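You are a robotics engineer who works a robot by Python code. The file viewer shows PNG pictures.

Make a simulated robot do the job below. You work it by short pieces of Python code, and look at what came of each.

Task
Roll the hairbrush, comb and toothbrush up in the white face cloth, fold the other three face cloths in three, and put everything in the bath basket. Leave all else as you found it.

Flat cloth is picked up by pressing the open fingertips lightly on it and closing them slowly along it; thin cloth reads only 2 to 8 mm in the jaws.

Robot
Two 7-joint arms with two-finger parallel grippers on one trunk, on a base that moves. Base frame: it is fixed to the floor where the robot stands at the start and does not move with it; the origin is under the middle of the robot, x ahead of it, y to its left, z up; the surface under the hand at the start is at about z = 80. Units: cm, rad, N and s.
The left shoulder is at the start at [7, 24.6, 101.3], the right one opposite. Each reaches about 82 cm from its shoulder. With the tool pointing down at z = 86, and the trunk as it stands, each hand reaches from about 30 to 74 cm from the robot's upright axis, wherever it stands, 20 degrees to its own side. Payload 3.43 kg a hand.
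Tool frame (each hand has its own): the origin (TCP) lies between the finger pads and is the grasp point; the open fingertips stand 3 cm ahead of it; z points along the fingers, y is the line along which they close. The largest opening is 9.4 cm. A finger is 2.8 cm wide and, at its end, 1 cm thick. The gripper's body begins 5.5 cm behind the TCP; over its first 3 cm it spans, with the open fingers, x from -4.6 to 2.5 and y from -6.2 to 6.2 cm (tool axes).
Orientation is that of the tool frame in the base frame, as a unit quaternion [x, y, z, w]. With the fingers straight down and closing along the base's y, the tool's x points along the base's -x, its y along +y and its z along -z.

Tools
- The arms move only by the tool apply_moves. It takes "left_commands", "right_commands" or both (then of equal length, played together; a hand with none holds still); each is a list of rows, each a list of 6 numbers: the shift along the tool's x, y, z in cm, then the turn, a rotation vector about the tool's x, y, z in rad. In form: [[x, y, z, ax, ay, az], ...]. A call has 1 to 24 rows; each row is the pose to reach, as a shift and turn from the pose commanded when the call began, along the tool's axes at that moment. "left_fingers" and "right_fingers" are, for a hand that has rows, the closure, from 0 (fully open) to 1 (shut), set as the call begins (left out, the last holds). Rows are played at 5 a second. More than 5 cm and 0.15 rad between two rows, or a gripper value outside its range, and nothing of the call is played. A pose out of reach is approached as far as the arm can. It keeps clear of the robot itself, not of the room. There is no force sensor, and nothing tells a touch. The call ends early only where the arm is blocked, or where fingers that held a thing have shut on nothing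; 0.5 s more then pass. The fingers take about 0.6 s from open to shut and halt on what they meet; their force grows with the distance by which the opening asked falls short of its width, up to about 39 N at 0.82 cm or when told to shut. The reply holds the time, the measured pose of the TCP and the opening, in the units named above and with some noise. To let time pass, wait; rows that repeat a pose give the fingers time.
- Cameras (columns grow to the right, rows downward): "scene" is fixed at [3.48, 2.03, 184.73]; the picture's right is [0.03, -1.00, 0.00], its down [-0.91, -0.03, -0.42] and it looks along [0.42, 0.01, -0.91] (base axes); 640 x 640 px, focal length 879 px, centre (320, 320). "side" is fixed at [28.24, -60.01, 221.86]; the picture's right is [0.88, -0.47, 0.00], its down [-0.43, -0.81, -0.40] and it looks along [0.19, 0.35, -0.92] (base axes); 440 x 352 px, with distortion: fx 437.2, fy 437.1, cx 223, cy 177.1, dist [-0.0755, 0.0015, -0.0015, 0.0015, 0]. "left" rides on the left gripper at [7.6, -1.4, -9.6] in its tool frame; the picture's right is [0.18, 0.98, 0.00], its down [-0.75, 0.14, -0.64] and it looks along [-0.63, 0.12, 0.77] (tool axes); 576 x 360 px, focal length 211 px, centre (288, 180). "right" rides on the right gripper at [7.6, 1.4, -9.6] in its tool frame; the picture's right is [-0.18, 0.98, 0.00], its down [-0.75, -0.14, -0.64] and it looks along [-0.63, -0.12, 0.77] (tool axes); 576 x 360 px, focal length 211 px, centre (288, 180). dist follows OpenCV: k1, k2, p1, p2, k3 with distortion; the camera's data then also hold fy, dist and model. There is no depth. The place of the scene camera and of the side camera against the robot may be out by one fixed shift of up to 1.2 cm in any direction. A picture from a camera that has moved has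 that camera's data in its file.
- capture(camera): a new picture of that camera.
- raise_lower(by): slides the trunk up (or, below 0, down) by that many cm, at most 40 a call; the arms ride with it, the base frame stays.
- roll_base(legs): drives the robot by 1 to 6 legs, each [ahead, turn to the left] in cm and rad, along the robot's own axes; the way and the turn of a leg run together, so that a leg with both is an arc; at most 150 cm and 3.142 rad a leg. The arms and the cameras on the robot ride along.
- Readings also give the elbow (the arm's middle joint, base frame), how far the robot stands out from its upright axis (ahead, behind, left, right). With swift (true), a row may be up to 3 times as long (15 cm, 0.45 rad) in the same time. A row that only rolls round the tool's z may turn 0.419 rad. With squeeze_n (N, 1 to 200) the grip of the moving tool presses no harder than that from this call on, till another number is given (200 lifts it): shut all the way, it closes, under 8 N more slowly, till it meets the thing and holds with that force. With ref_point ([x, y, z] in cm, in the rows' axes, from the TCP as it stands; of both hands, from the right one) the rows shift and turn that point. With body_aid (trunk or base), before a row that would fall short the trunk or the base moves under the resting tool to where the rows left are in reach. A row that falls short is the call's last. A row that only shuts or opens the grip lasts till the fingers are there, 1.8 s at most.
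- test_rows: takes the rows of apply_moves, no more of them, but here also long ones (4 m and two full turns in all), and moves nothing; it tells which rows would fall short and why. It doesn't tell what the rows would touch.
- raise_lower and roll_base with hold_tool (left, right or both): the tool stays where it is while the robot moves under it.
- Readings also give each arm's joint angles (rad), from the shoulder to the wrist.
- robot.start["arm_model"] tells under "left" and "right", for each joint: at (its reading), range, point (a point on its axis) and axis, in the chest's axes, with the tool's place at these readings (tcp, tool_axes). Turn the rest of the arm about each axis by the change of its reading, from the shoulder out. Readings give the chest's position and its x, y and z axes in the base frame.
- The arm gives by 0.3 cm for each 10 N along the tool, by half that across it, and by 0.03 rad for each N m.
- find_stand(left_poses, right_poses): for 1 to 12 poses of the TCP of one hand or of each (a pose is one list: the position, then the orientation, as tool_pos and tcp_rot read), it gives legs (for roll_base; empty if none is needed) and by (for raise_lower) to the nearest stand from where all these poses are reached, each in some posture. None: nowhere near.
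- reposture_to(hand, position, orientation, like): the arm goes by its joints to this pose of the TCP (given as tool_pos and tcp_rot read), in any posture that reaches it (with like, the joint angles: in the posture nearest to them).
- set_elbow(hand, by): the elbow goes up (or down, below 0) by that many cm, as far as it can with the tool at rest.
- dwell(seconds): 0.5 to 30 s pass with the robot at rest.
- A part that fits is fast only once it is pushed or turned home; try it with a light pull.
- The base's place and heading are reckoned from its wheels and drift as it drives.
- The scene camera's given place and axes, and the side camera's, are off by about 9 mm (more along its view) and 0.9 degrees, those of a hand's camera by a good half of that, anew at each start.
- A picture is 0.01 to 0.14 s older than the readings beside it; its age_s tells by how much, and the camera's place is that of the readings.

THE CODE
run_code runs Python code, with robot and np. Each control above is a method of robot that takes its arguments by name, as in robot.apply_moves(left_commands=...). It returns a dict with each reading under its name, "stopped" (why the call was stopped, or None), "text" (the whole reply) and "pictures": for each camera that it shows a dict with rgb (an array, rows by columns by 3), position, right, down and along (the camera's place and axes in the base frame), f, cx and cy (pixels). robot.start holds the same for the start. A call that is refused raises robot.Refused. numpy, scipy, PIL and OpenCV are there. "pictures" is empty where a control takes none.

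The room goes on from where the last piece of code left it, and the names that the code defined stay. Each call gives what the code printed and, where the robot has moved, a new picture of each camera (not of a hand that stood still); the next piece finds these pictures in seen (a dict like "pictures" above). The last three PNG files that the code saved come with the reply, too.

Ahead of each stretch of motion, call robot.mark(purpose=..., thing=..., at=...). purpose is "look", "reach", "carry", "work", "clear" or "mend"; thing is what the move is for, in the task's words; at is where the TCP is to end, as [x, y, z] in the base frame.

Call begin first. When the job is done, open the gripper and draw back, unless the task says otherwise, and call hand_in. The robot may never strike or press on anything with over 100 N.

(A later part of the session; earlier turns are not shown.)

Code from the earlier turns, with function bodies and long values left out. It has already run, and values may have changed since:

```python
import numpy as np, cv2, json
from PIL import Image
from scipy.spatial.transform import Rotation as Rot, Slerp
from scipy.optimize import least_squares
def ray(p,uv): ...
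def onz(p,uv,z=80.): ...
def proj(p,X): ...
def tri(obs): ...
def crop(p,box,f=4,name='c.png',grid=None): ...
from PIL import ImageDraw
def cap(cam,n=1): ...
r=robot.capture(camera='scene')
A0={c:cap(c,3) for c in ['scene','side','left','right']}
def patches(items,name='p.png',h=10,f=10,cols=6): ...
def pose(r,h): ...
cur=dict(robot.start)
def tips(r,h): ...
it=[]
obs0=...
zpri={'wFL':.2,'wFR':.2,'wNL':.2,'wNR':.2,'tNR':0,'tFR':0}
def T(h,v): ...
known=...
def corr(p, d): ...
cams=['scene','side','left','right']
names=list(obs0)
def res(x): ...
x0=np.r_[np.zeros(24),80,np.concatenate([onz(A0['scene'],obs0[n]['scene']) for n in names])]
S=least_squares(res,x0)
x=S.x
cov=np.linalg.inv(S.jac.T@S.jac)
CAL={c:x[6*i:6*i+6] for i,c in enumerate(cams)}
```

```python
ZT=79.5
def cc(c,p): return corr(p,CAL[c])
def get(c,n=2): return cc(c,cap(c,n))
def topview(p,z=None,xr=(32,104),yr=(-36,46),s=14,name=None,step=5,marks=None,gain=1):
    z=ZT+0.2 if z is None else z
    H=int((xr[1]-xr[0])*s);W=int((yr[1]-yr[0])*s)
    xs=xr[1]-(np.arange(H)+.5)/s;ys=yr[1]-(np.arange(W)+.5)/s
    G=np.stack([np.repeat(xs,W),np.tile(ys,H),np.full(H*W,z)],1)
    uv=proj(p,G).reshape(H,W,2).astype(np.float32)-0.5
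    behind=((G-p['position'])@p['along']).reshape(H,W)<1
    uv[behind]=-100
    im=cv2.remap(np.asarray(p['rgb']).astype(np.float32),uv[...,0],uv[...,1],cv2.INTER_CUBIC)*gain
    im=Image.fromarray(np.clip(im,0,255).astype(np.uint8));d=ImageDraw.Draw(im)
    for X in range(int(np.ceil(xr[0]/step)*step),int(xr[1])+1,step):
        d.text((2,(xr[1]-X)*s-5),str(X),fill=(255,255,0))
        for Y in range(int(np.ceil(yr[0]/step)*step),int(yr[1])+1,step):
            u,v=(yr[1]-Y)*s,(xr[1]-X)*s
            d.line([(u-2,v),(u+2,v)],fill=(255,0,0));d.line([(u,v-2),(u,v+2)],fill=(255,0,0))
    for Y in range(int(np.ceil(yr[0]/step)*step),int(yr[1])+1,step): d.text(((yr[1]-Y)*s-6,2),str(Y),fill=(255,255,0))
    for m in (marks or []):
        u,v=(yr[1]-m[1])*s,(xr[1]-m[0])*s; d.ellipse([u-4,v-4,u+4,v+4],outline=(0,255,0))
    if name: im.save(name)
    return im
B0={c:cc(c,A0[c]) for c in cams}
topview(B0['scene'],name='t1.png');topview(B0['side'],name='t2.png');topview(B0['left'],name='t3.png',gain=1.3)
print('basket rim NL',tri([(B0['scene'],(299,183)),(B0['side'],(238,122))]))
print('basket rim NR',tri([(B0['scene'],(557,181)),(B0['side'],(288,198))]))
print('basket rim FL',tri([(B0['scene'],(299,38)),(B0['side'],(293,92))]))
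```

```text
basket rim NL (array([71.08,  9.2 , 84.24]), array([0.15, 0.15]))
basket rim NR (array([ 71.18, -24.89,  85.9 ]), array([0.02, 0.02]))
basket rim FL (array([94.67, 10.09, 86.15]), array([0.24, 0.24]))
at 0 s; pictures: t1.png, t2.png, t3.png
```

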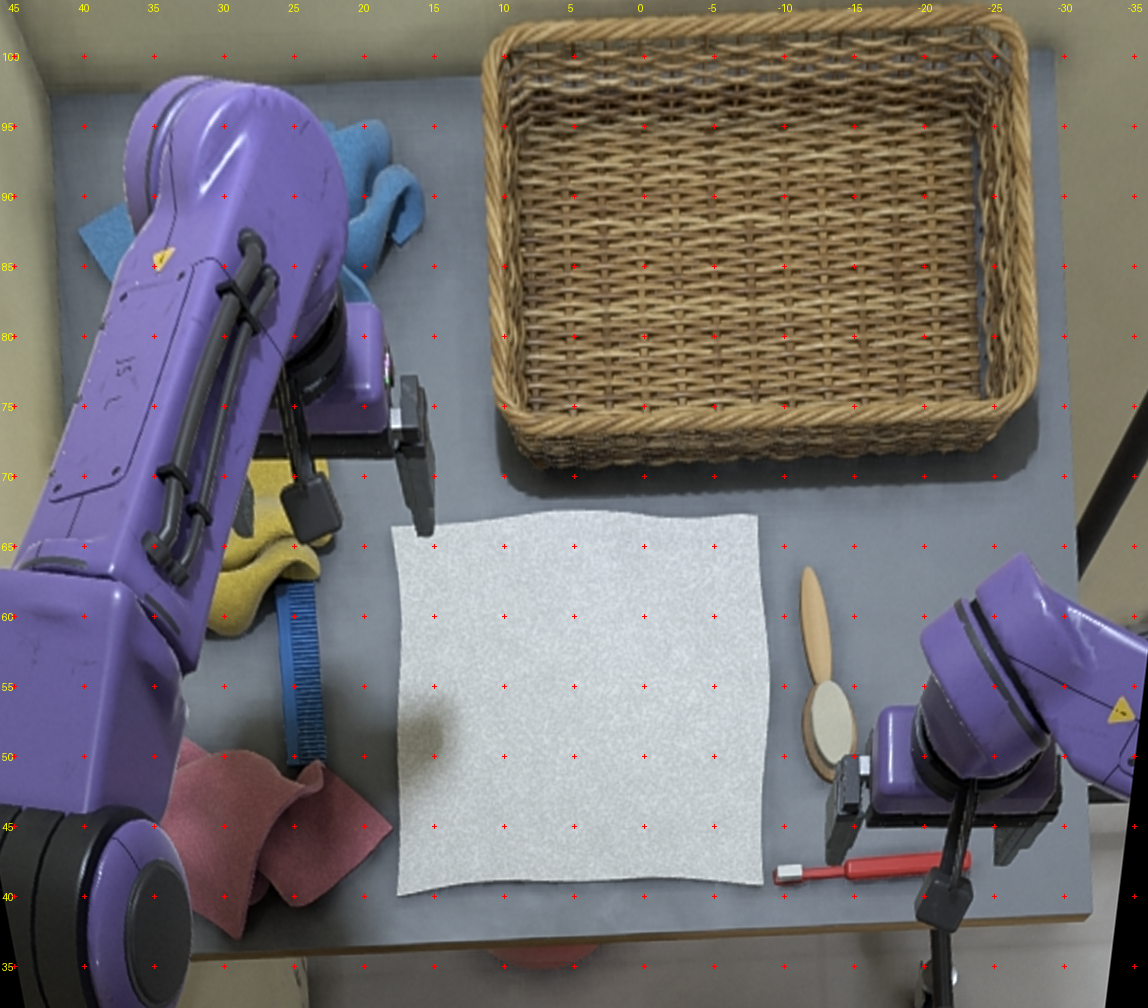

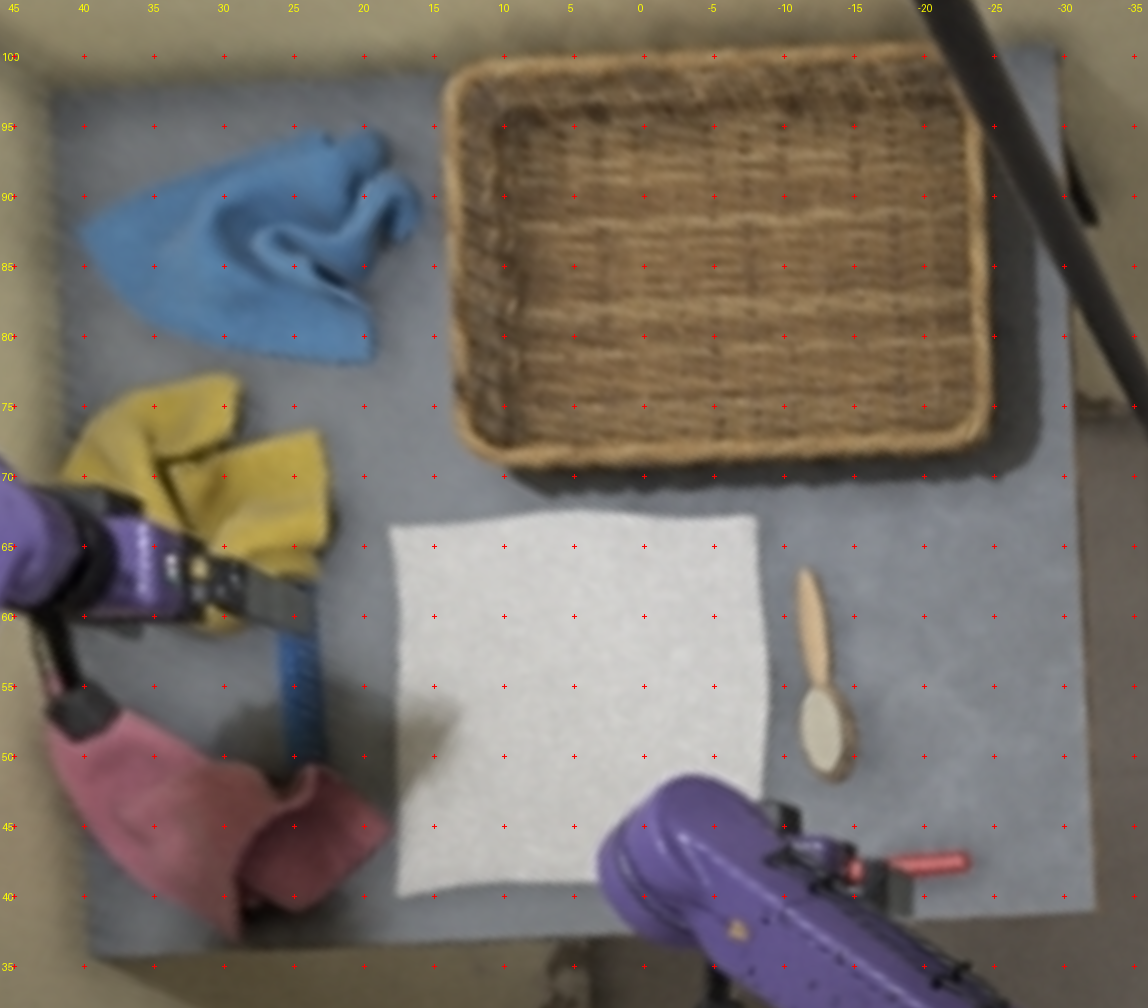

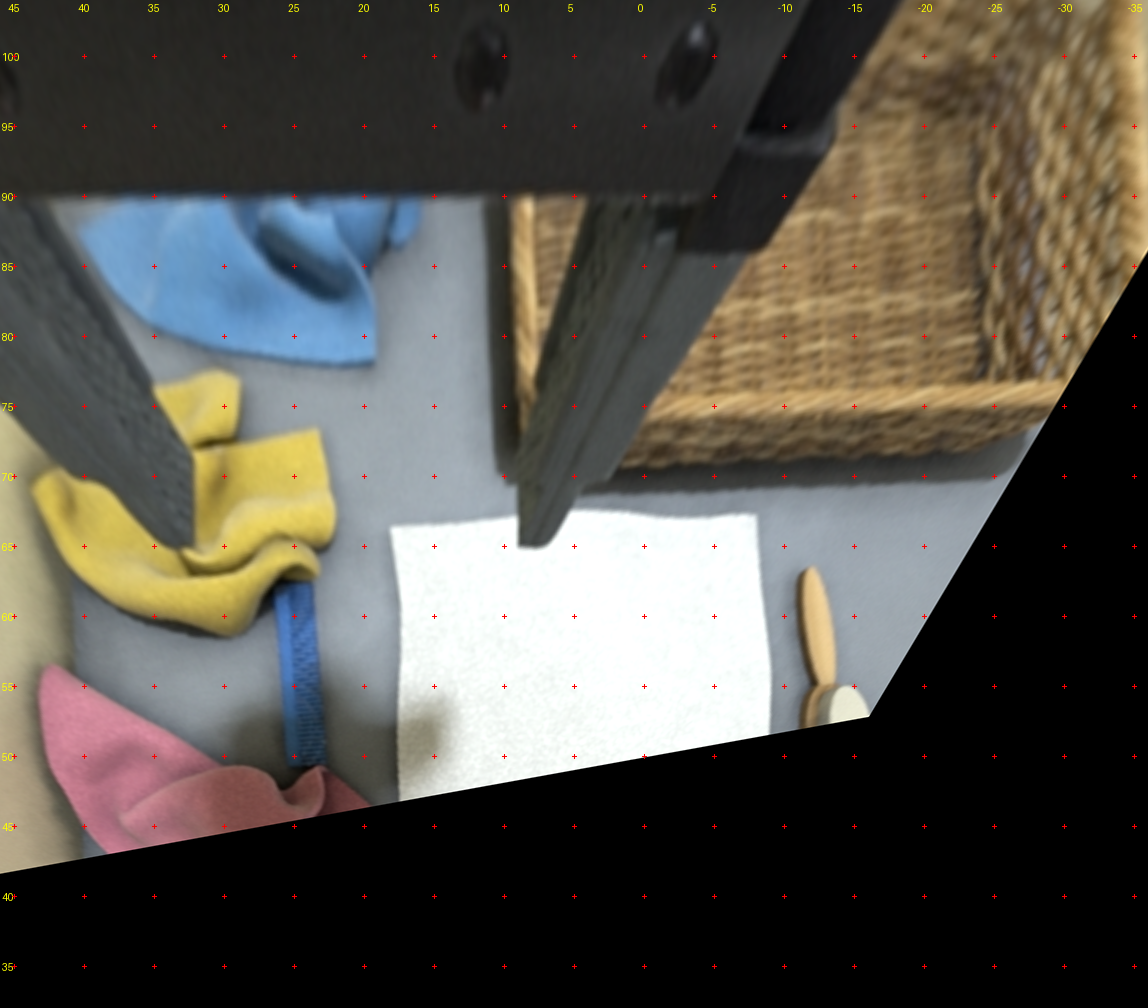

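```python
RD=Rot.from_quat([0,1,0,0])
def ori(yaw=0,tilt=0,tdir=0):
    # yaw (deg) about base z from the start pose (closing along y); then the fingers lean by tilt (deg) toward the heading tdir (deg)
    a=np.radians(tdir); ax=np.array([np.sin(a),-np.cos(a),0.])
    return Rot.from_rotvec(ax*np.radians(tilt))*Rot.from_euler('z',yaw,degrees=True)*RD
CMD={h:pose(robot.start,h) for h in ['left','right']}
def rows_of(h,path):
    p0,R0=CMD[h]
    return [[float(v) for v in np.r_[R0.inv().apply(np.array(p)-p0),(R0.inv()*R).as_rotvec()]] for p,R in path]
def test(**kw):
    a={h+'_commands':rows_of(h,pa) for h,pa in kw.items()}
    r=robot.test_rows(**a); return r
print(ori(0,30,0).apply([0,0,1]))
r=test(left=[([55.7,24.3,82.7],ori(0))]);print(r)
r=test(left=[([55.7,24.3,90],ori(0)),([50,5,84],ori(-90))]);print(r)
r=test(right=[([50,-5,95],ori(0)),([80,-8,88],ori(0,30,0))]);print(r)
r=test(left=[([60,20,95],ori(0)),([79,20,83],ori(0,30,0))]);print(r)
print(robot.find_stand(right_poses=[[90,-8,86]+list(ori(0).as_quat())]))
```

```text
[ 0.5   0.   -0.87]
{'stopped': None, 'text': 'every row is in reach', 'every row is in reach': '', 'pictures': {}}
{'stopped': None, 'text': 'every row is in reach', 'every row is in reach': '', 'pictures': {}}
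{'stopped': None, 'text': 'right hand would fall short: row 2 (row 2: joint 7 at its end (1 is at the shoulder); short by 5.7 cm and 0.087 rad; no clear posture reaches the last pose from here; it does with the base 10.0 cm ahead and 0.0 to the left; with body_aid the robot looks for a place from which the rows are in reach)', 'right hand would fall short': 'row 2 (row 2: joint 7 at its end (1 is at the shoulder); short by 5.7 cm and 0.087 rad; no clear posture reaches the last pose from here; it does with the base 10.0 cm ahead and 0.0 to the left; with body_aid the robot looks for a place from which the rows are in reach)', 'pictures': {}}
{'stopped': None, 'text': 'every row is in reach', 'every row is in reach': '', 'pictures': {}}
{'stopped': None, 'text': 'legs: [[0.0, -1.107], [33.54, 0.0], [0.0, 2.677]]\nby: 0.0', 'legs': [[0.0, -1.107], [33.54, 0.0], [0.0, 2.677]], 'by': 0.0, 'pictures': {}}
at 0 s; pictures: scene, side
```

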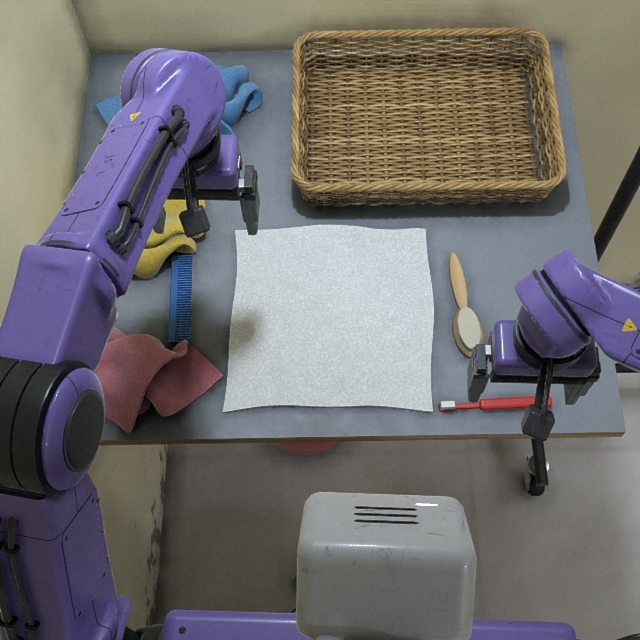

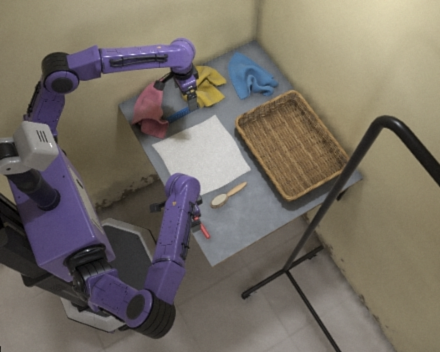

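```python
crop(B0['side'],(50,160,260,352),5,'a.png',20)
p=dict(B0['scene']);p['rgb']=np.clip(p['rgb']*1.6,0,255)
crop(p,(100,420,640,640),2.4,'b.png',20)
p=dict(B0['right']);p['rgb']=np.clip(p['rgb']*1.4,0,255)
crop(p,(200,0,576,120),3.3,'c.png',20)
for z in (0,5,10,20,30):
    print(z,'green',onz(B0['right'],(325,16),z),onz(B0['right'],(352,0),z),onz(B0['scene'],(296,582),z),'red',onz(B0['scene'],(305,455),z),'base',onz(B0['side'],(150,230),z),onz(B0['side'],(110,219),z),onz(B0['side'],(157,245),z))
```

```text
0 green [37.86 -1.78  0.  ] [34.92  8.59  0.  ] [31.8  11.44  0.  ] red [58.36 10.69  0.  ] base [25.04 15.54  0.  ] [ 8.55 31.01  0.  ] [24.93  6.48  0.  ]
5 green [37.56 -2.42  5.  ] [34.77  7.46  5.  ] [31.05 11.2   5.  ] red [56.88 10.47  5.  ] base [25.11 13.85  5.  ] [ 8.99 28.96  5.  ] [25.01  4.99  5.  ]
10 green [37.27 -3.05 10.  ] [34.61  6.33 10.  ] [30.29 10.96 10.  ] red [55.4  10.25 10.  ] base [25.18 12.15 10.  ] [ 9.44 26.91 10.  ] [25.08  3.5  10.  ]
20 green [36.68 -4.32 20.  ] [34.31  4.07 20.  ] [28.78 10.47 20.  ] red [52.44  9.8  20.  ] base [25.32  8.76 20.  ] [10.32 22.82 20.  ] [25.23  0.52 20.  ]
30 green [36.09 -5.59 30.  ] [34.    1.82 30.  ] [27.27  9.99 30.  ] red [49.48  9.36 30.  ] base [25.46  5.37 30.  ] [11.21 18.73 30.  ] [25.37 -2.47 30.  ]
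at 0 s; pictures: a.png, b.png, c.png
```

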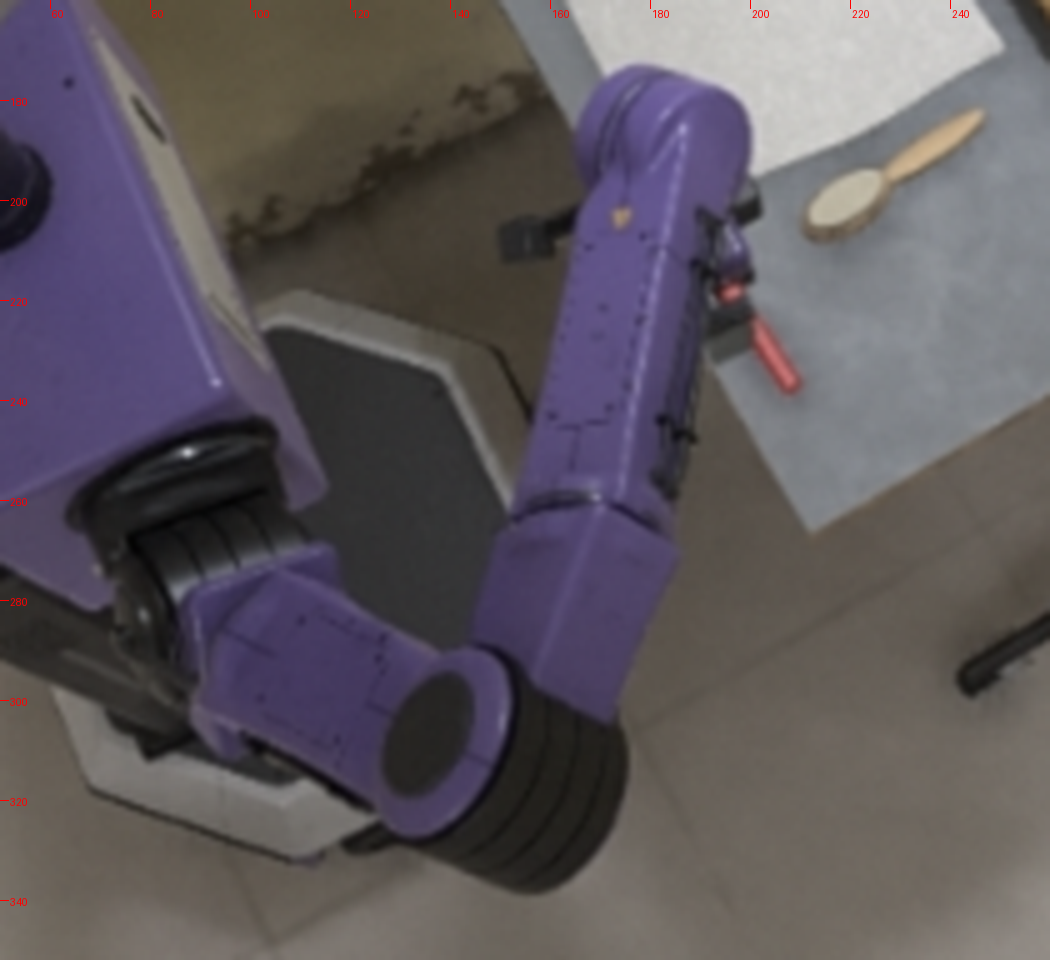

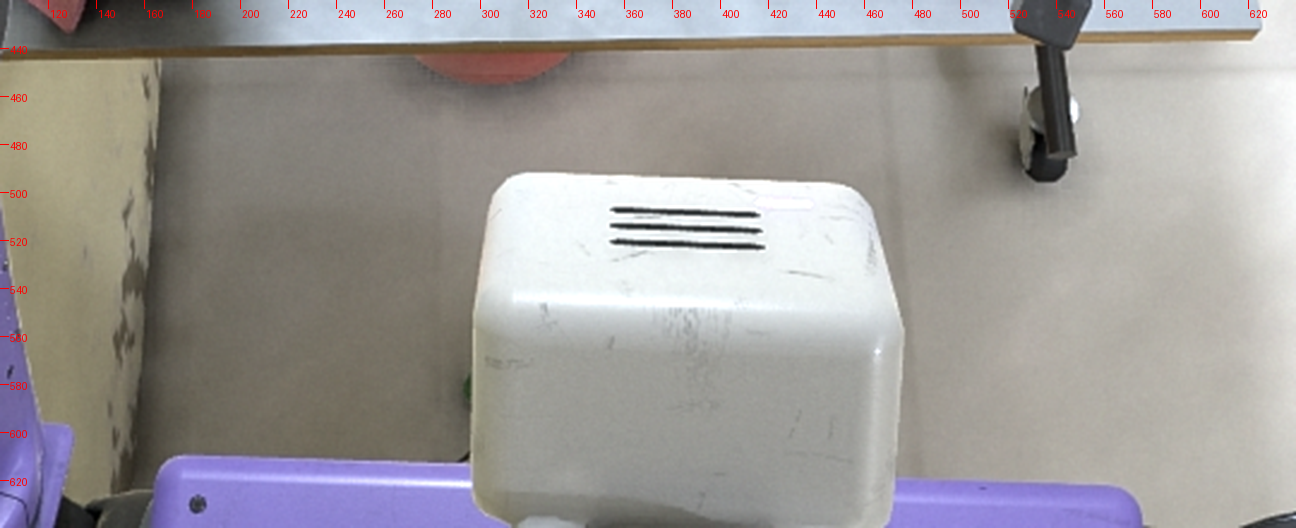

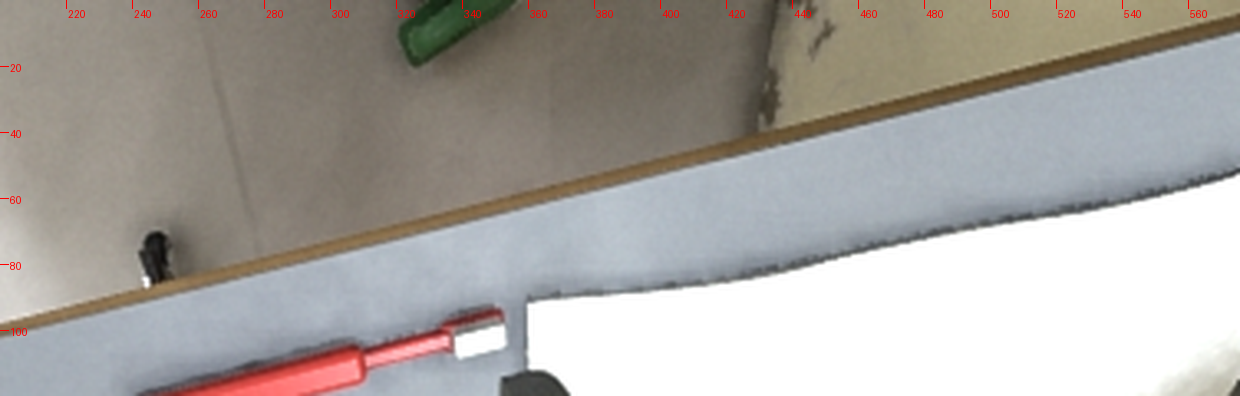

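```python
from scipy.ndimage import gaussian_filter1d
LAST=dict(robot.start); LOG=[]
def dense(h,keys,v,w,blend):
    pts=[CMD[h]]+[(np.array(p,float),R) for p,R in keys]
    Ps=[pts[0][0]];Qs=[pts[0][1].as_quat()]
    for (p0,R0),(p1,R1) in zip(pts[:-1],pts[1:]):
        rv=(R0.inv()*R1).as_rotvec()
        n=max(1,int(np.ceil(max(np.linalg.norm(p1-p0)/v,np.linalg.norm(rv)/w)/0.01)))
        for t in np.arange(1,n+1)/n:
            Ps.append(p0+(p1-p0)*t);q=(R0*Rot.from_rotvec(rv*t)).as_quat()
            Qs.append(q if q@Qs[-1]>0 else -q)
    A=np.c_[np.array(Ps),np.array(Qs)]
    if blend>0:
        k=int(blend/0.01*3)+1
        A=np.r_[np.repeat(A[:1],k,0),A,np.repeat(A[-1:],k,0)]
        A=gaussian_filter1d(A,blend/0.01,axis=0,mode='nearest',truncate=3)
        c=int(k*0.55);E=A[-1:].copy();A=np.r_[A[c:len(A)-c],E]
    return A
def plan(left=None,right=None,v=20,w=0.66,blend=0.12,n=None):
    D={h:dense(h,k,v,w,blend) for h,k in (('left',left),('right',right)) if k}
    N=n or max(1,int(np.ceil(max(len(A)-1 for A in D.values())*0.01/0.2)))
    out={}
    for h,A in D.items():
        idx=np.round(np.arange(1,N+1)/N*(len(A)-1)).astype(int)
        out[h]=[(A[i,:3],Rot.from_quat(A[i,3:])) for i in idx]
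    return out
def show(r):
    s='t=%.1f '%r['time']
    for h in ['left','right']:
        p,R=pose(r,h);pc,Rc=CMD[h]
        s+=f"\n {h}: {p} err {p-pc} rot {np.degrees((Rc.inv()*R).magnitude()):.1f} gap {r[h+'_finger_gap']} elbow {r[h+'_elbow']} q {np.array(r[h+'_joint angles'])}"
    print(s,'\n chest',r['chest position'],'base',r['robot x, y, heading'],'out',r['stands out'],'STOPPED '+str(r['stopped']) if r['stopped'] else '')
def check(paths):
    N=len(next(iter(paths.values())));idx=np.unique(np.round(np.linspace(0,N-1,min(N,24))).astype(int))
    t=test(**{h:[pa[i] for i in idx] for h,pa in paths.items()})['text']
    return t
def play(paths,lg=None,rg=None,sq=None,quiet=False,chk=True,**kw):
    global LAST
    if chk:
        t=check(paths)
        if 'every row' not in t: raise RuntimeError(t)
    N=len(next(iter(paths.values())));k=int(np.ceil(N/24));edges=np.round(np.linspace(0,N,k+1)).astype(int)
    for a,b in zip(edges[:-1],edges[1:]):
        args={h+'_commands':rows_of(h,pa[a:b]) for h,pa in paths.items()}
        if lg is not None: args['left_fingers']=float(np.clip(1-lg/9.4,0,1))
        if rg is not None: args['right_fingers']=float(np.clip(1-rg/9.4,0,1))
        if sq is not None: args['squeeze_n']=sq
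        r=robot.apply_moves(**args,**kw);LAST=r;LOG.append(r)
        for h,pa in paths.items(): CMD[h]=pa[b-1]
        if r['stopped']:
            show(r);print(r['text']);raise RuntimeError('stopped: '+str(r['stopped']))
    if not quiet: show(r)
    return r
def move(left=None,right=None,lg=None,rg=None,sq=None,v=20,w=0.66,blend=0.12,n=None,quiet=False,**kw):
    return play(plan(left,right,v,w,blend,n),lg,rg,sq,quiet,**kw)
def grip(lg=None,rg=None,sq=None,n=1,quiet=False):
    return play({h:[CMD[h]]*n for h,g in (('left',lg),('right',rg)) if g is not None},lg,rg,sq,quiet,chk=False)
def mark(purpose,thing,at): robot.mark(purpose=purpose,thing=thing,at=[float(round(a,1)) for a in at])
pa=plan(left=[([55.9,24.4,90],ori(3.5))],right=[([51.6,-13.2,90],ori(7.7))])
print(len(pa['left']),check(pa))
mark('reach','comb and hairbrush',[55.9,24.4,82.6])
r=play(pa,lg=5.5,rg=6.5)
print(r['text'])
```

```text
6 every row is in reach
t=1.7 
 left: [55.89 24.4  90.  ] err [-0.01  0.    0.  ] rot 0.2 gap 5.51 elbow [25.7, 26.9, 123.5] q [ 2.54  0.09  0.09  1.52  0.2  -1.21  0.49]
 right: [ 51.54 -13.16  90.  ] err [-0.06  0.04  0.  ] rot 0.3 gap 6.51 elbow [28.2, -35.4, 118.0] q [ 2.31  0.46  0.84  1.66  1.8   1.48 -2.87] 
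 chest [0.0, 0.0, 101.32] base [-0.19, -0.03, -0.006] out [61.0, 27.0, 32.0, 43.0] 
time: 1.7
left_tool_pos: [55.89, 24.4, 90.0]
left_tcp_rot: [-0.031, 1.0, -0.001, 0.001]
left_finger_gap: 5.51
left_joint angles: [2.545, 0.086, 0.087, 1.518, 0.195, -1.213, 0.49]
left_elbow: [25.7, 26.9, 123.5]
right_tool_pos: [51.54, -13.16, 90.0]
right_tcp_rot: [-0.068, 0.998, -0.002, -0.002]
right_finger_gap: 6.51
right_joint angles: [2.311, 0.457, 0.84, 1.656, 1.799, 1.482, -2.869]
right_elbow: [28.2, -35.4, 118.0]
left joints allow a turn about the tool's z of: [4.363, -2.094]
right joints allow a turn about the tool's z of: [6.283, 0.0]
trunk travel left (down, up): [-59.3, 24.7]
robot x, y, heading: [-0.19, -0.03, -0.006]
stands out: [61.0, 27.0, 32.0, 43.0]
chest position: [0.0, 0.0, 101.32]
chest axes: [[1.0, 0.0, 0.0], [0.0, 1.0, 0.0], [0.0, 0.0, 1.0]]
at 2 s; pictures: scene, right, left, side
```

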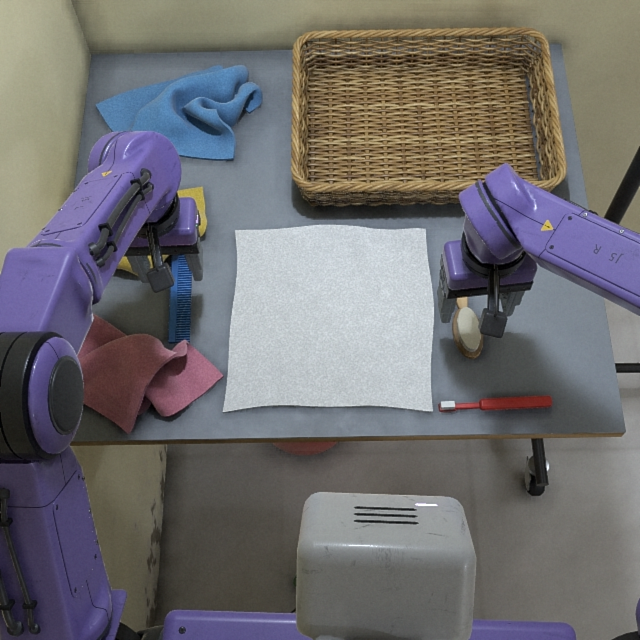

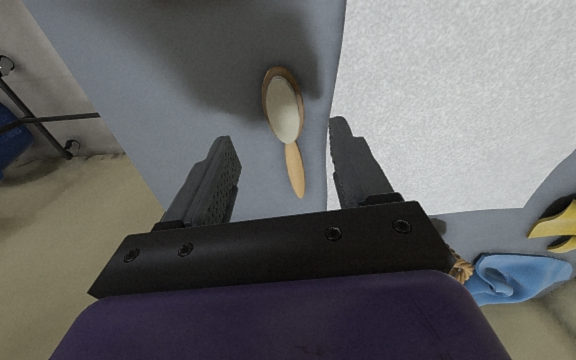

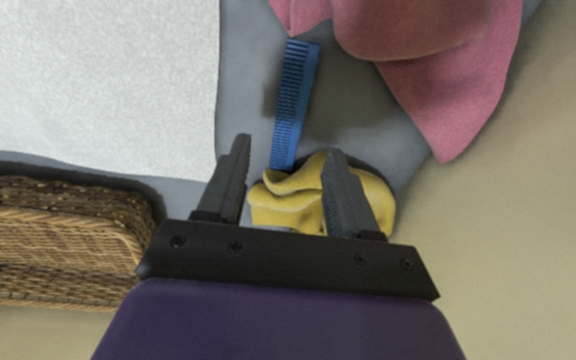

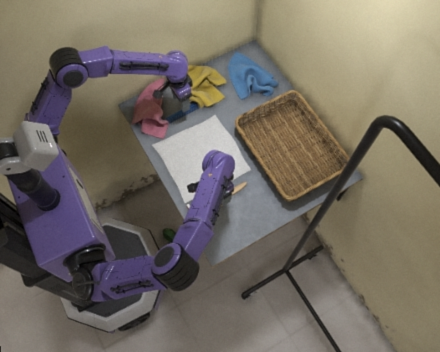

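```python
A1={c:cap(c,3) for c in cams};R1=LAST
B1={c:cc(c,A1[c]) for c in cams}
PT=dict(zip(names,x[25:].reshape(-1,3)))
PT['combNL']=np.array([49.3,25.4,79.8]);PT['combNR']=np.array([49.4,22.7,79.8]);PT['combFR']=np.array([62.3,23.5,79.8])
PT['blueN']=np.array([78.2,19.3,79.7]);PT['yelA']=np.array([73.3,23.3,79.7])
it=[]
for n in ['wFL','wFR','btip','bristle','combNL','combNR','blueN','yelA']:
    for lab,p in [('scene1',B1['scene']),('left0',B0['left']),('left1',B1['left']),('right0',B0['right']),('right1',B1['right'])]:
        uv=proj(p,PT[n])[0]
        if 0<uv[0]<p['rgb'].shape[1] and 0<uv[1]<p['rgb'].shape[0]: it.append((n+' '+lab,p,uv))
patches(it,h=12,f=8)
a=topview(B1['left'],xr=(44,70),yr=(10,36),s=22,step=2,gain=1.4);b=topview(B1['right'],z=80.3,xr=(44,70),yr=(-26,0),s=22,step=2,gain=1.2)
def hcat(ims,name):
    M=Image.new('RGB',(sum(i.width for i in ims),max(i.height for i in ims)));u=0
    for i in ims: M.paste(i,(u,0));u+=i.width
    M.save(name)
hcat([a,b],'t.png')
```

```text
at 2 s; pictures: p.png, t.png
```

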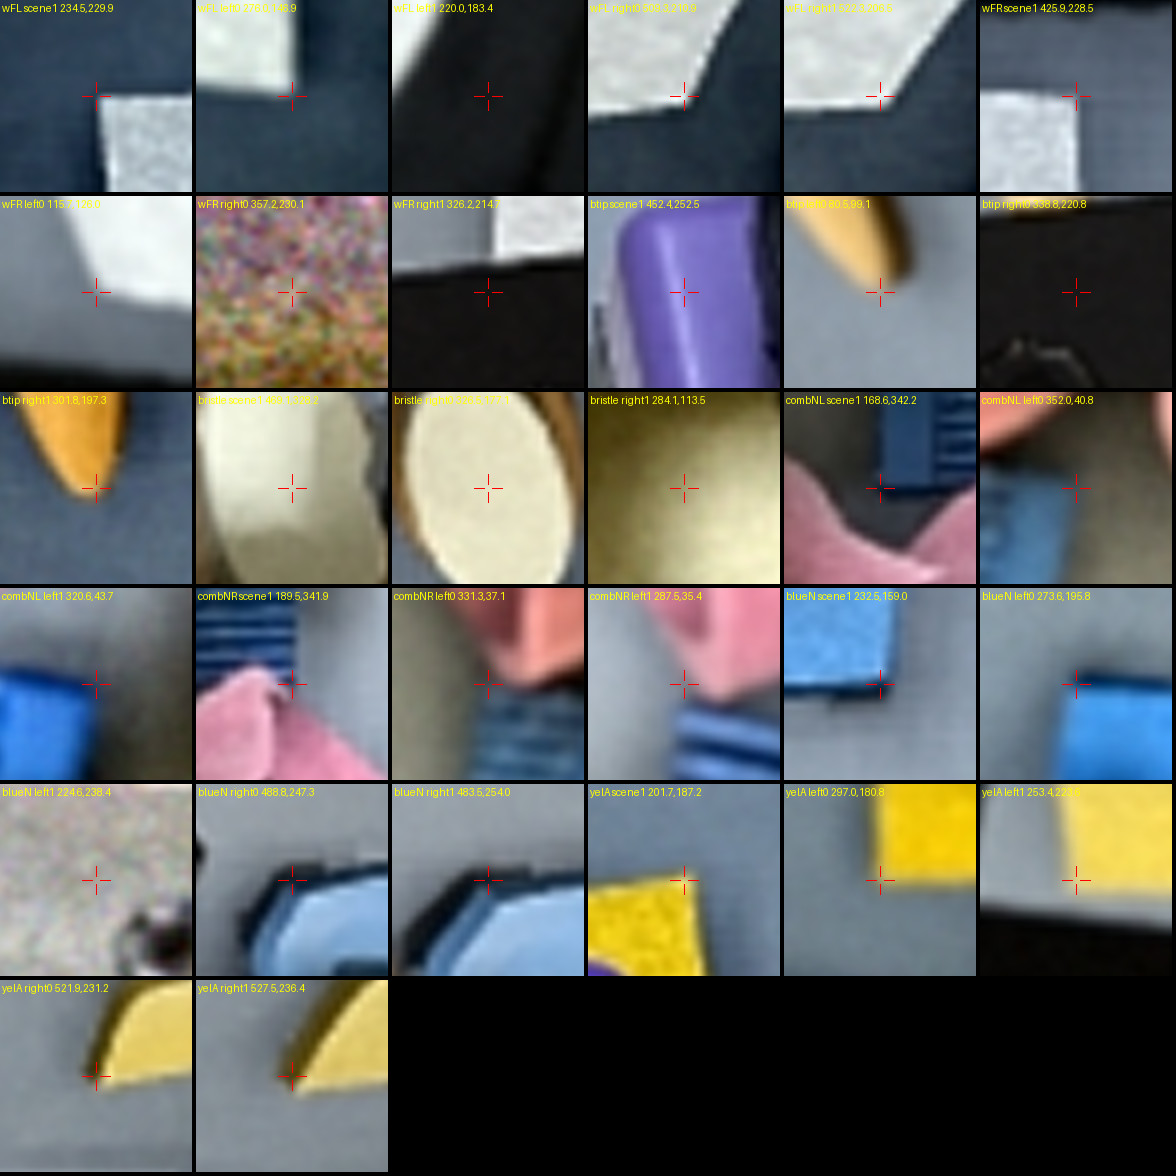

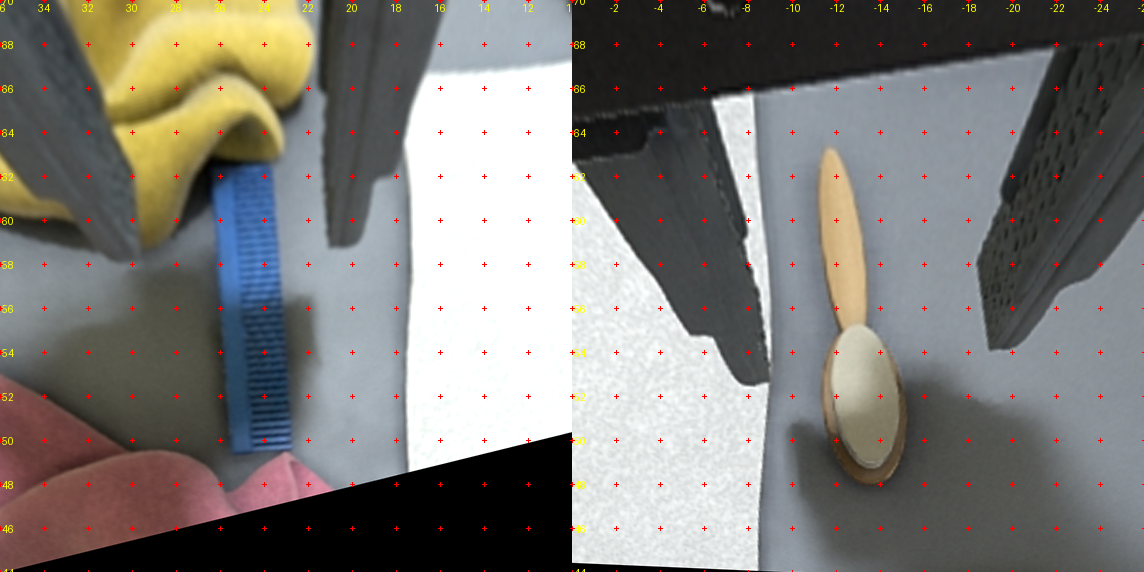

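```python
r=move(left=[([56.0,24.55,82.55],ori(3.7))],right=[([51.7,-13.3,82.6],ori(8))],lg=4.8,rg=5.4,v=12)
A2={c:cap(c,2) for c in ['left','right']}
r=grip(lg=0,rg=0,sq=15)
```

```text
t=3.3 
 left: [56.01 24.52 83.01] err [ 0.01 -0.03  0.46] rot 0.4 gap 4.81 elbow [28.4, 26.7, 120.9] q [ 2.41  0.08  0.07  1.54  0.13 -1.03  0.43]
 right: [ 51.66 -13.3   82.88] err [-0.04 -0.    0.28] rot 0.2 gap 5.4 elbow [30.2, -35.2, 115.4] q [ 2.19  0.45  0.79  1.68  1.77  1.3  -2.77] 
 chest [-0.1, -0.03, 101.33] base [-0.19, -0.03, -0.006] out [61.0, 27.0, 32.0, 43.0] 
t=4.7 
 left: [55.83 24.49 83.  ] err [-0.17 -0.06  0.45] rot 0.3 gap 2.74 elbow [28.4, 26.7, 120.9] q [ 2.41  0.08  0.07  1.54  0.14 -1.03  0.43]
 right: [ 51.56 -13.31  82.88] err [-0.14 -0.01  0.28] rot 0.4 gap 3.7 elbow [30.2, -35.3, 115.3] q [ 2.19  0.45  0.79  1.68  1.77  1.3  -2.77] 
 chest [-0.19, -0.03, 101.31] base [-0.19, -0.03, -0.006] out [61.0, 27.0, 32.0, 43.0]
at 5 s; pictures: scene, right, left, side
```

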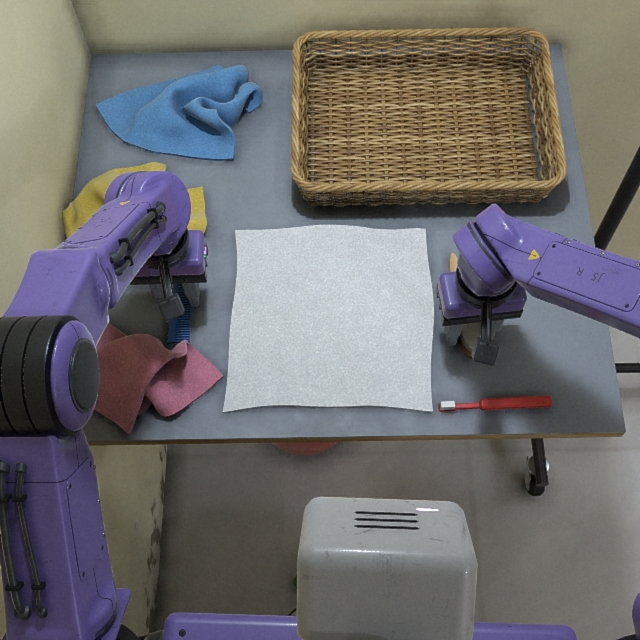

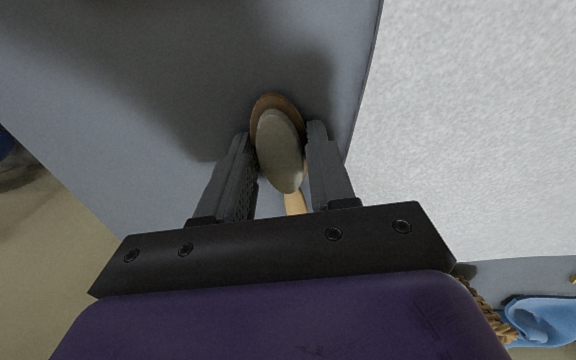

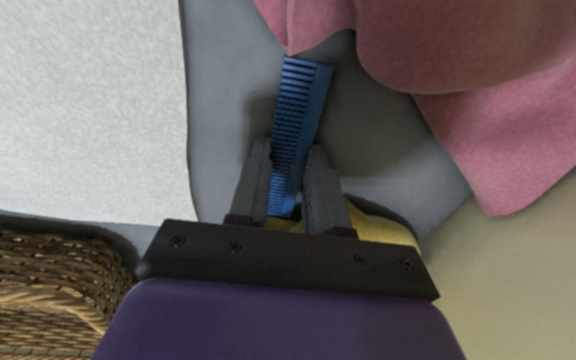

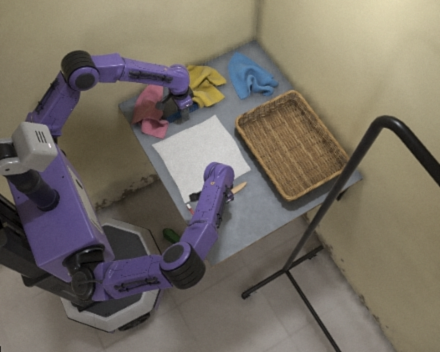

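```python
ZT=79.95
YW=-88.3
mark('carry','comb',[51.9,4.7,83.4])
r=move(left=[([56.0,24.55,87.5],ori(3.7)),([55,19,89],ori(-25)),([51.9,4.7,87],ori(YW)),([51.9,4.7,83.4],ori(YW))],
       right=[([51.7,-13.3,87],ori(8)),([52,-14.5,90],ori(YW))],v=16,w=0.68)
```

```text
t=8.5 
 left: [51.89  4.69 83.48] err [-0.01 -0.01  0.08] rot 0.2 gap 2.74 elbow [29.8, 23.4, 119.5] q [ 2.33  0.01  0.6   1.53 -0.22 -1.13 -0.48]
 right: [ 52.04 -14.52  89.98] err [ 0.04 -0.02 -0.02] rot 0.4 gap 3.7 elbow [27.3, -34.3, 119.9] q [ 2.39  0.41  0.71  1.65  1.94  1.4  -1.26] 
 chest [0.03, 0.0, 101.41] base [-0.19, -0.03, -0.006] out [58.0, 27.0, 31.0, 42.0]
at 8 s; pictures: scene, right, left, side
```

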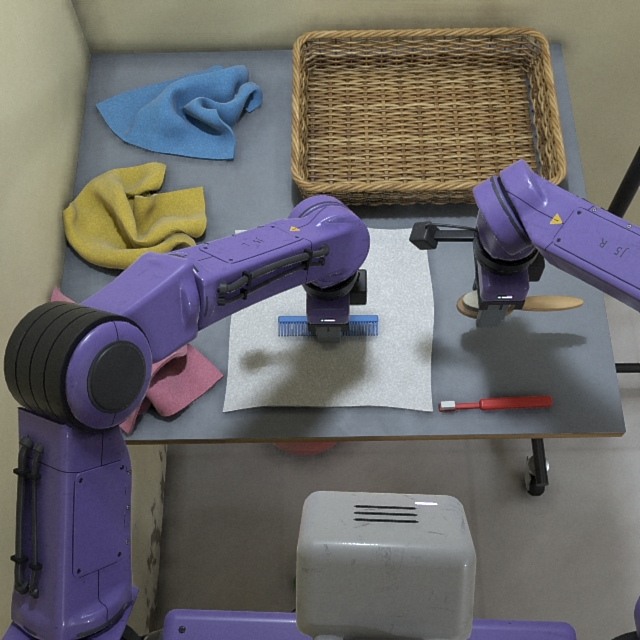

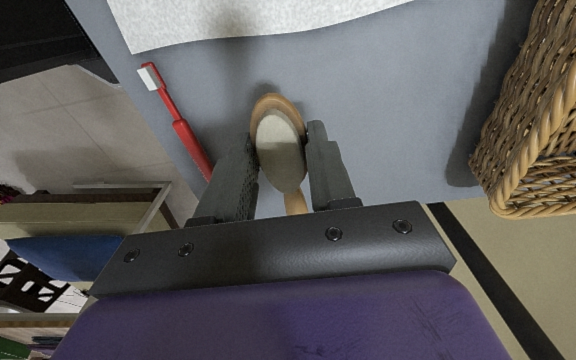

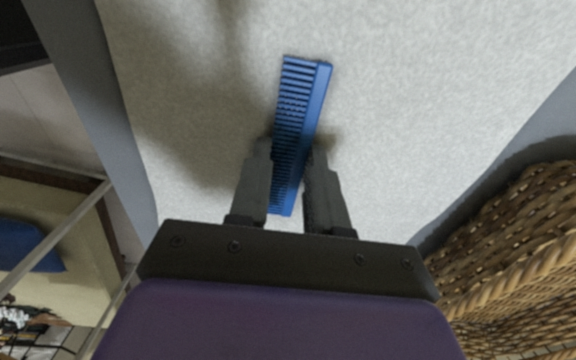

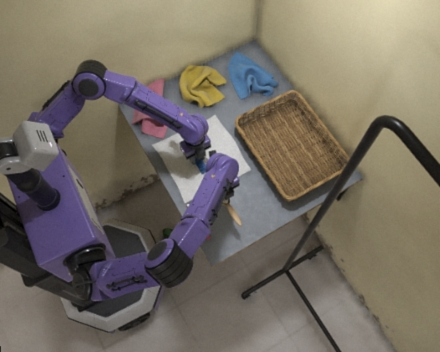

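```python
A3={c:cap(c,3) for c in cams};R3=LAST
mark('clear','comb',[38,18,93])
grip(lg=4.4,quiet=True)
pa=plan(left=[([51.9,4.7,88],ori(YW)),([38,18,93],ori(YW))],v=22)
r=play(pa,quiet=True)
mark('carry','hairbrush',[52.25,9.3,83.85])
r=move(right=[([52.25,9.3,88],ori(YW)),([52.25,9.3,83.85],ori(YW))],v=16)
```

```text
t=10.9 
 left: [41.55 14.38 91.65] err [ 3.55 -3.62 -1.35] rot 0.1 gap 4.4 elbow [18.6, 33.1, 126.7] q [ 2.81  0.35  0.51  2.07 -0.23 -1.17 -0.48]
 right: [ 52.08 -14.57  89.97] err [ 0.08 -0.07 -0.03] rot 0.3 gap 3.7 elbow [27.3, -34.3, 119.9] q [ 2.39  0.41  0.71  1.65  1.94  1.4  -1.26] 
 chest [0.09, -0.14, 101.39] base [-0.19, -0.03, -0.006] out [57.0, 27.0, 40.0, 42.0] STOPPED stopped in row 8 (left hand): the arm was blocked; the commanded pose is now the measured one
time: 10.9
left_tool_pos: [41.55, 14.38, 91.65]
left_tcp_rot: [0.696, 0.718, 0.0, 0.0]
left_finger_gap: 4.4
left_joint angles: [2.806, 0.347, 0.506, 2.073, -0.234, -1.168, -0.483]
left_elbow: [18.6, 33.1, 126.7]
right_tool_pos: [52.08, -14.57, 89.97]
right_tcp_rot: [0.695, 0.719, -0.002, 0.0]
right_finger_gap: 3.7
right_joint angles: [2.393, 0.405, 0.707, 1.649, 1.943, 1.401, -1.26]
right_elbow: [27.3, -34.3, 119.9]
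left joints allow a turn about the tool's z of: [4.014, -3.84]
trunk travel left (down, up): [-59.4, 24.6]
robot x, y, heading: [-0.19, -0.03, -0.006]
stands out: [57.0, 27.0, 40.0, 42.0]
chest position: [0.09, -0.14, 101.39]
chest axes: [[1.0, -0.0001, -0.001], [0.0001, 1.0, 0.0015], [0.001, -0.0015, 1.0]]
stopped in row 8 (left hand): the arm was blocked; the commanded pose is now the measured one
Traceback (most recent call last):
  File "code13", line 6, in <module>
    r=play(pa,quiet=True)
  File "code9", line 52, in play
    show(r);print(r['text']);raise RuntimeError('stopped: '+str(r['stopped']))
                             ^^^^^^^^^^^^^^^^^^^^^^^^^^^^^^^^^^^^^^^^^^^^^^^^^
RuntimeError: stopped: stopped in row 8 (left hand): the arm was blocked; the commanded pose is now the measured one
at 11 s; pictures: scene, left, side
```

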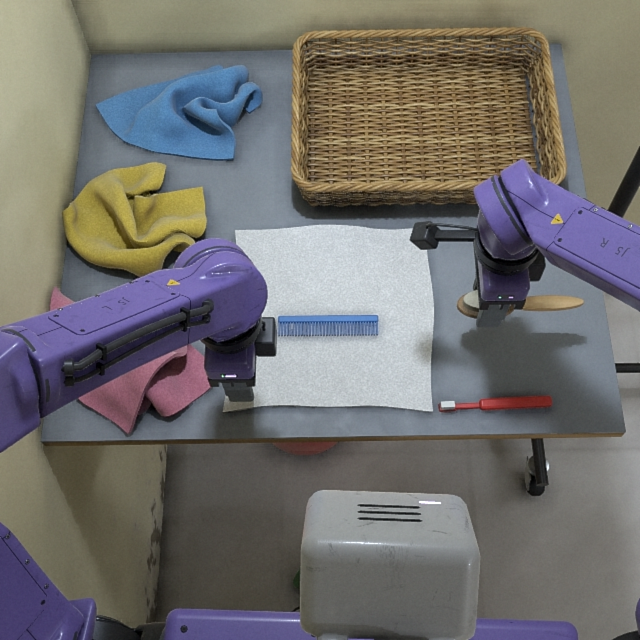

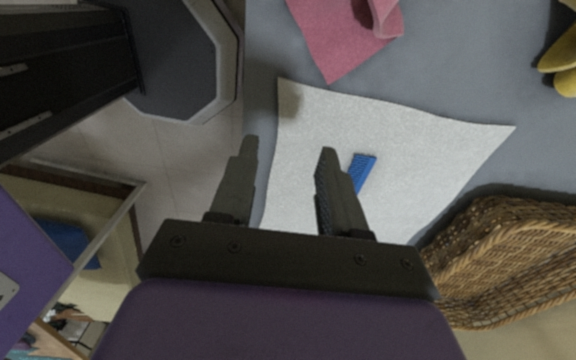

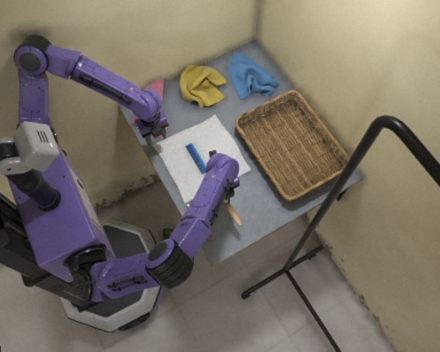

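```python
CMD['left']=pose(LAST,'left')
AM=robot.start['arm_model']
def chest(r): return np.array(r['chest position']),np.array(r['chest axes']).T
def fk(h,q):
    m=AM[h];R=np.eye(3);t=np.zeros(3);pts=[];axs=[]
    for i in range(7):
        a=np.array(m['axis'][i]);a=a/np.linalg.norm(a);c=np.array(m['point'][i])
        pts.append(R@c+t);axs.append(R@a)
        Ri=Rot.from_rotvec(a*(q[i]-m['at'][i])).as_matrix()
        t=t+R@(c-Ri@c);R=R@Ri
    return R@np.array(m['tcp'])+t,R@np.array(m['tool_axes']).T,np.array(pts),np.array(axs)
def jac(p,pts,axs,L=30.):
    return np.r_[np.cross(axs,p-pts).T,axs.T*L]
def simik(h,q,path,C,W=None,sub=4,null=None):
    c0,Cm=C;q=np.array(q,float);out=[];W=np.ones(7) if W is None else W
    p,R,_,_=fk(h,q);pp,Rp=p,Rot.from_matrix(R)
    for P,Rw in path:
        pt=Cm.T@(np.array(P)-c0);Rt=Rot.from_matrix(Cm.T)*Rw
        for s in np.arange(1,sub+1)/sub:
            pi=pp+(pt-pp)*s;Ri=Rp*Rot.from_rotvec((Rp.inv()*Rt).as_rotvec()*s)
            for it in range(3):
                p,R,pts,axs=fk(h,q);J=jac(p,pts,axs)
                e=np.r_[pi-p,(Ri*Rot.from_matrix(R).inv()).as_rotvec()*30]
                JW=J*W; dq=JW.T@np.linalg.solve(JW@J.T+0.5*np.eye(6),e)
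                q=q+dq
        pp,Rp=pt,Rt;p,R,pts,axs=fk(h,q)
        out.append((q.copy(),Cm@pts[3]+c0,np.linalg.norm(p-pt)))
    return out
seq=[robot.start]+LOG
for h in ['left','right']:
    for a,b in zip(seq[:-1],seq[1:]):
        if np.linalg.norm(np.array(a[h+'_tool_pos'])-b[h+'_tool_pos'])<1: continue
        o=simik(h,a[h+'_joint angles'],[pose(b,h)],chest(b),sub=20)[-1]
        print(h,'pred',o[0],o[1],'\n   real',np.array(b[h+'_joint angles']),b[h+'_elbow'])
def elbow_circle(h,q,C,steps=range(-8,9),d=0.05):
    out={}
    p0,R0,_,_=fk(h,q)
    for sg in (1,-1):
        qq=np.array(q,float);n0=None
        for k in range(1,9):
            p,R,pts,axs=fk(h,qq);J=jac(p,pts,axs);n=np.linalg.svd(J)[2][-1]
            n=n*np.sign(n[1])*sg if n0 is None else n*np.sign(n@n0);n0=n
            qq=qq+n*0.12
            for it in range(3):
                p,R,pts,axs=fk(h,qq);J=jac(p,pts,axs);qq=qq+np.linalg.pinv(J)@np.r_[p0-p,Rot.from_matrix(R0@R.T).as_rotvec()*30]
            out[sg*k]=(qq.copy(),C[1]@fk(h,qq)[2][3]+C[0])
    return out
E=elbow_circle('left',LAST['left_joint angles'],chest(LAST))
for k in sorted(E): print(k,*E[k])
```

```text
left pred [ 2.54  0.09  0.09  1.52  0.19 -1.22  0.49] [ 25.67  26.98 123.51] 
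   real [ 2.54  0.09  0.09  1.52  0.2  -1.21  0.49] [25.7, 26.9, 123.5]
left pred [ 2.41  0.08  0.08  1.54  0.13 -1.02  0.43] [ 28.27  26.68 120.98] 
   real [ 2.41  0.08  0.07  1.54  0.13 -1.03  0.43] [28.4, 26.7, 120.9]
left pred [ 2.33  0.01  0.6   1.53 -0.22 -1.13 -0.48] [ 29.8   23.37 119.47] 
   real [ 2.33  0.01  0.6   1.53 -0.22 -1.13 -0.48] [29.8, 23.4, 119.5]
left pred [ 2.8   0.35  0.51  2.07 -0.24 -1.17 -0.48] [ 18.7   33.05 126.7 ] 
   real [ 2.81  0.35  0.51  2.07 -0.23 -1.17 -0.48] [18.6, 33.1, 126.7]
right pred [ 2.32  0.45  0.83  1.65  1.82  1.47 -2.87] [ 28.15 -35.23 118.26] 
   real [ 2.31  0.46  0.84  1.66  1.8   1.48 -2.87] [28.2, -35.4, 118.0]
right pred [ 2.18  0.45  0.81  1.68  1.75  1.31 -2.77] [ 30.12 -35.44 115.15] 
   real [ 2.19  0.45  0.79  1.68  1.77  1.3  -2.77] [30.2, -35.2, 115.4]
right pred [ 2.39  0.41  0.71  1.65  1.93  1.4  -1.26] [ 27.36 -34.38 119.8 ] 
   real [ 2.39  0.41  0.71  1.65  1.94  1.4  -1.26] [27.3, -34.3, 119.9]
-8 [ 2.98 -0.09  0.26  2.07  0.33 -1.04 -1.02] [ 14.49  21.11 129.36]
-7 [ 2.97 -0.03  0.29  2.07  0.26 -1.04 -0.95] [ 14.94  22.63 129.39]
-6 [ 2.95  0.02  0.31  2.07  0.18 -1.04 -0.89] [ 15.4   24.14 129.31]
-5 [ 2.93  0.08  0.34  2.07  0.1  -1.05 -0.82] [ 15.89  25.65 129.14]
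-4 [ 2.91  0.13  0.37  2.07  0.03 -1.07 -0.75] [ 16.4   27.14 128.87]
-3 [ 2.89  0.18  0.4   2.07 -0.04 -1.08 -0.69] [ 16.94  28.63 128.49]
-2 [ 2.86  0.24  0.43  2.07 -0.11 -1.11 -0.62] [ 17.5   30.09 128.02]
-1 [ 2.84  0.29  0.47  2.07 -0.17 -1.14 -0.55] [ 18.08  31.53 127.43]
1 [ 2.77  0.4   0.55  2.07 -0.29 -1.2  -0.42] [ 19.29  34.31 125.95]
2 [ 2.74  0.45  0.59  2.07 -0.34 -1.25 -0.35] [ 19.91  35.62 125.06]
3 [ 2.7   0.5   0.64  2.07 -0.39 -1.29 -0.29] [ 20.54  36.86 124.07]
4 [ 2.65  0.55  0.69  2.07 -0.43 -1.34 -0.23] [ 21.16  38.02 123.  ]
5 [ 2.61  0.6   0.74  2.07 -0.47 -1.39 -0.18] [ 21.78  39.08 121.87]
6 [ 2.55  0.64  0.8   2.07 -0.5  -1.44 -0.12] [ 22.38  40.05 120.68]
7 [ 2.5   0.68  0.86  2.07 -0.53 -1.49 -0.07] [ 22.96  40.91 119.46]
8 [ 2.44  0.72  0.92  2.07 -0.56 -1.54 -0.02] [ 23.52  41.66 118.21]
at 11 s; pictures: none, as the robot has not moved
```

```python
A4={c:cap(c,2) for c in cams};R4=LAST
B3={c:cc(c,A3[c]) for c in cams};B4={c:cc(c,A4[c]) for c in cams}
kw=dict(z=0,xr=(-90,110),yr=(-150,50),s=3,step=20)
hcat([topview(B4['side'],gain=1.3,**kw),topview(B4['left'],gain=1.5,**kw)],'t1.png')
hcat([topview(B0['right'],gain=1.5,**kw),topview(B4['right'],gain=1.5,**kw)],'t2.png')
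crop(B4['side'],(0,0,440,352),3,'a.png',20)
sd=B4['side']
for z in (6,9): print('foot',onz(sd,(243,295),z),onz(sd,(286,270),z),onz(sd,(322,248),z),onz(B4['scene'],(543,485),z))
for z in (60,80,100,120): print(z,onz(B4['scene'],(599,250),z),onz(B4['scene'],(639,165),z))
print('bottle',onz(B1['side'],(172,237),3),onz(B1['side'],(165,230),3))
```

```text
foot [ 51.43 -37.23   6.  ] [ 76.05 -36.56   6.  ] [ 97.83 -35.59   6.  ] [ 51.64 -38.46   6.  ]
foot [ 51.11 -37.54   9.  ] [ 75.39 -36.88   9.  ] [ 96.86 -35.93   9.  ] [ 50.83 -37.77   9.  ]
60 [ 75.85 -37.8   60.  ] [ 92.48 -46.16  60.  ]
80 [ 64.23 -31.27  80.  ] [ 78.17 -38.28  80.  ]
100 [ 52.61 -24.74 100.  ] [ 63.86 -30.4  100.  ]
120 [ 40.99 -18.22 120.  ] [ 49.55 -22.52 120.  ]
bottle [33.61  5.84  3.  ] [31.99 10.91  3.  ]
at 11 s; pictures: t1.png, t2.png, a.png
```

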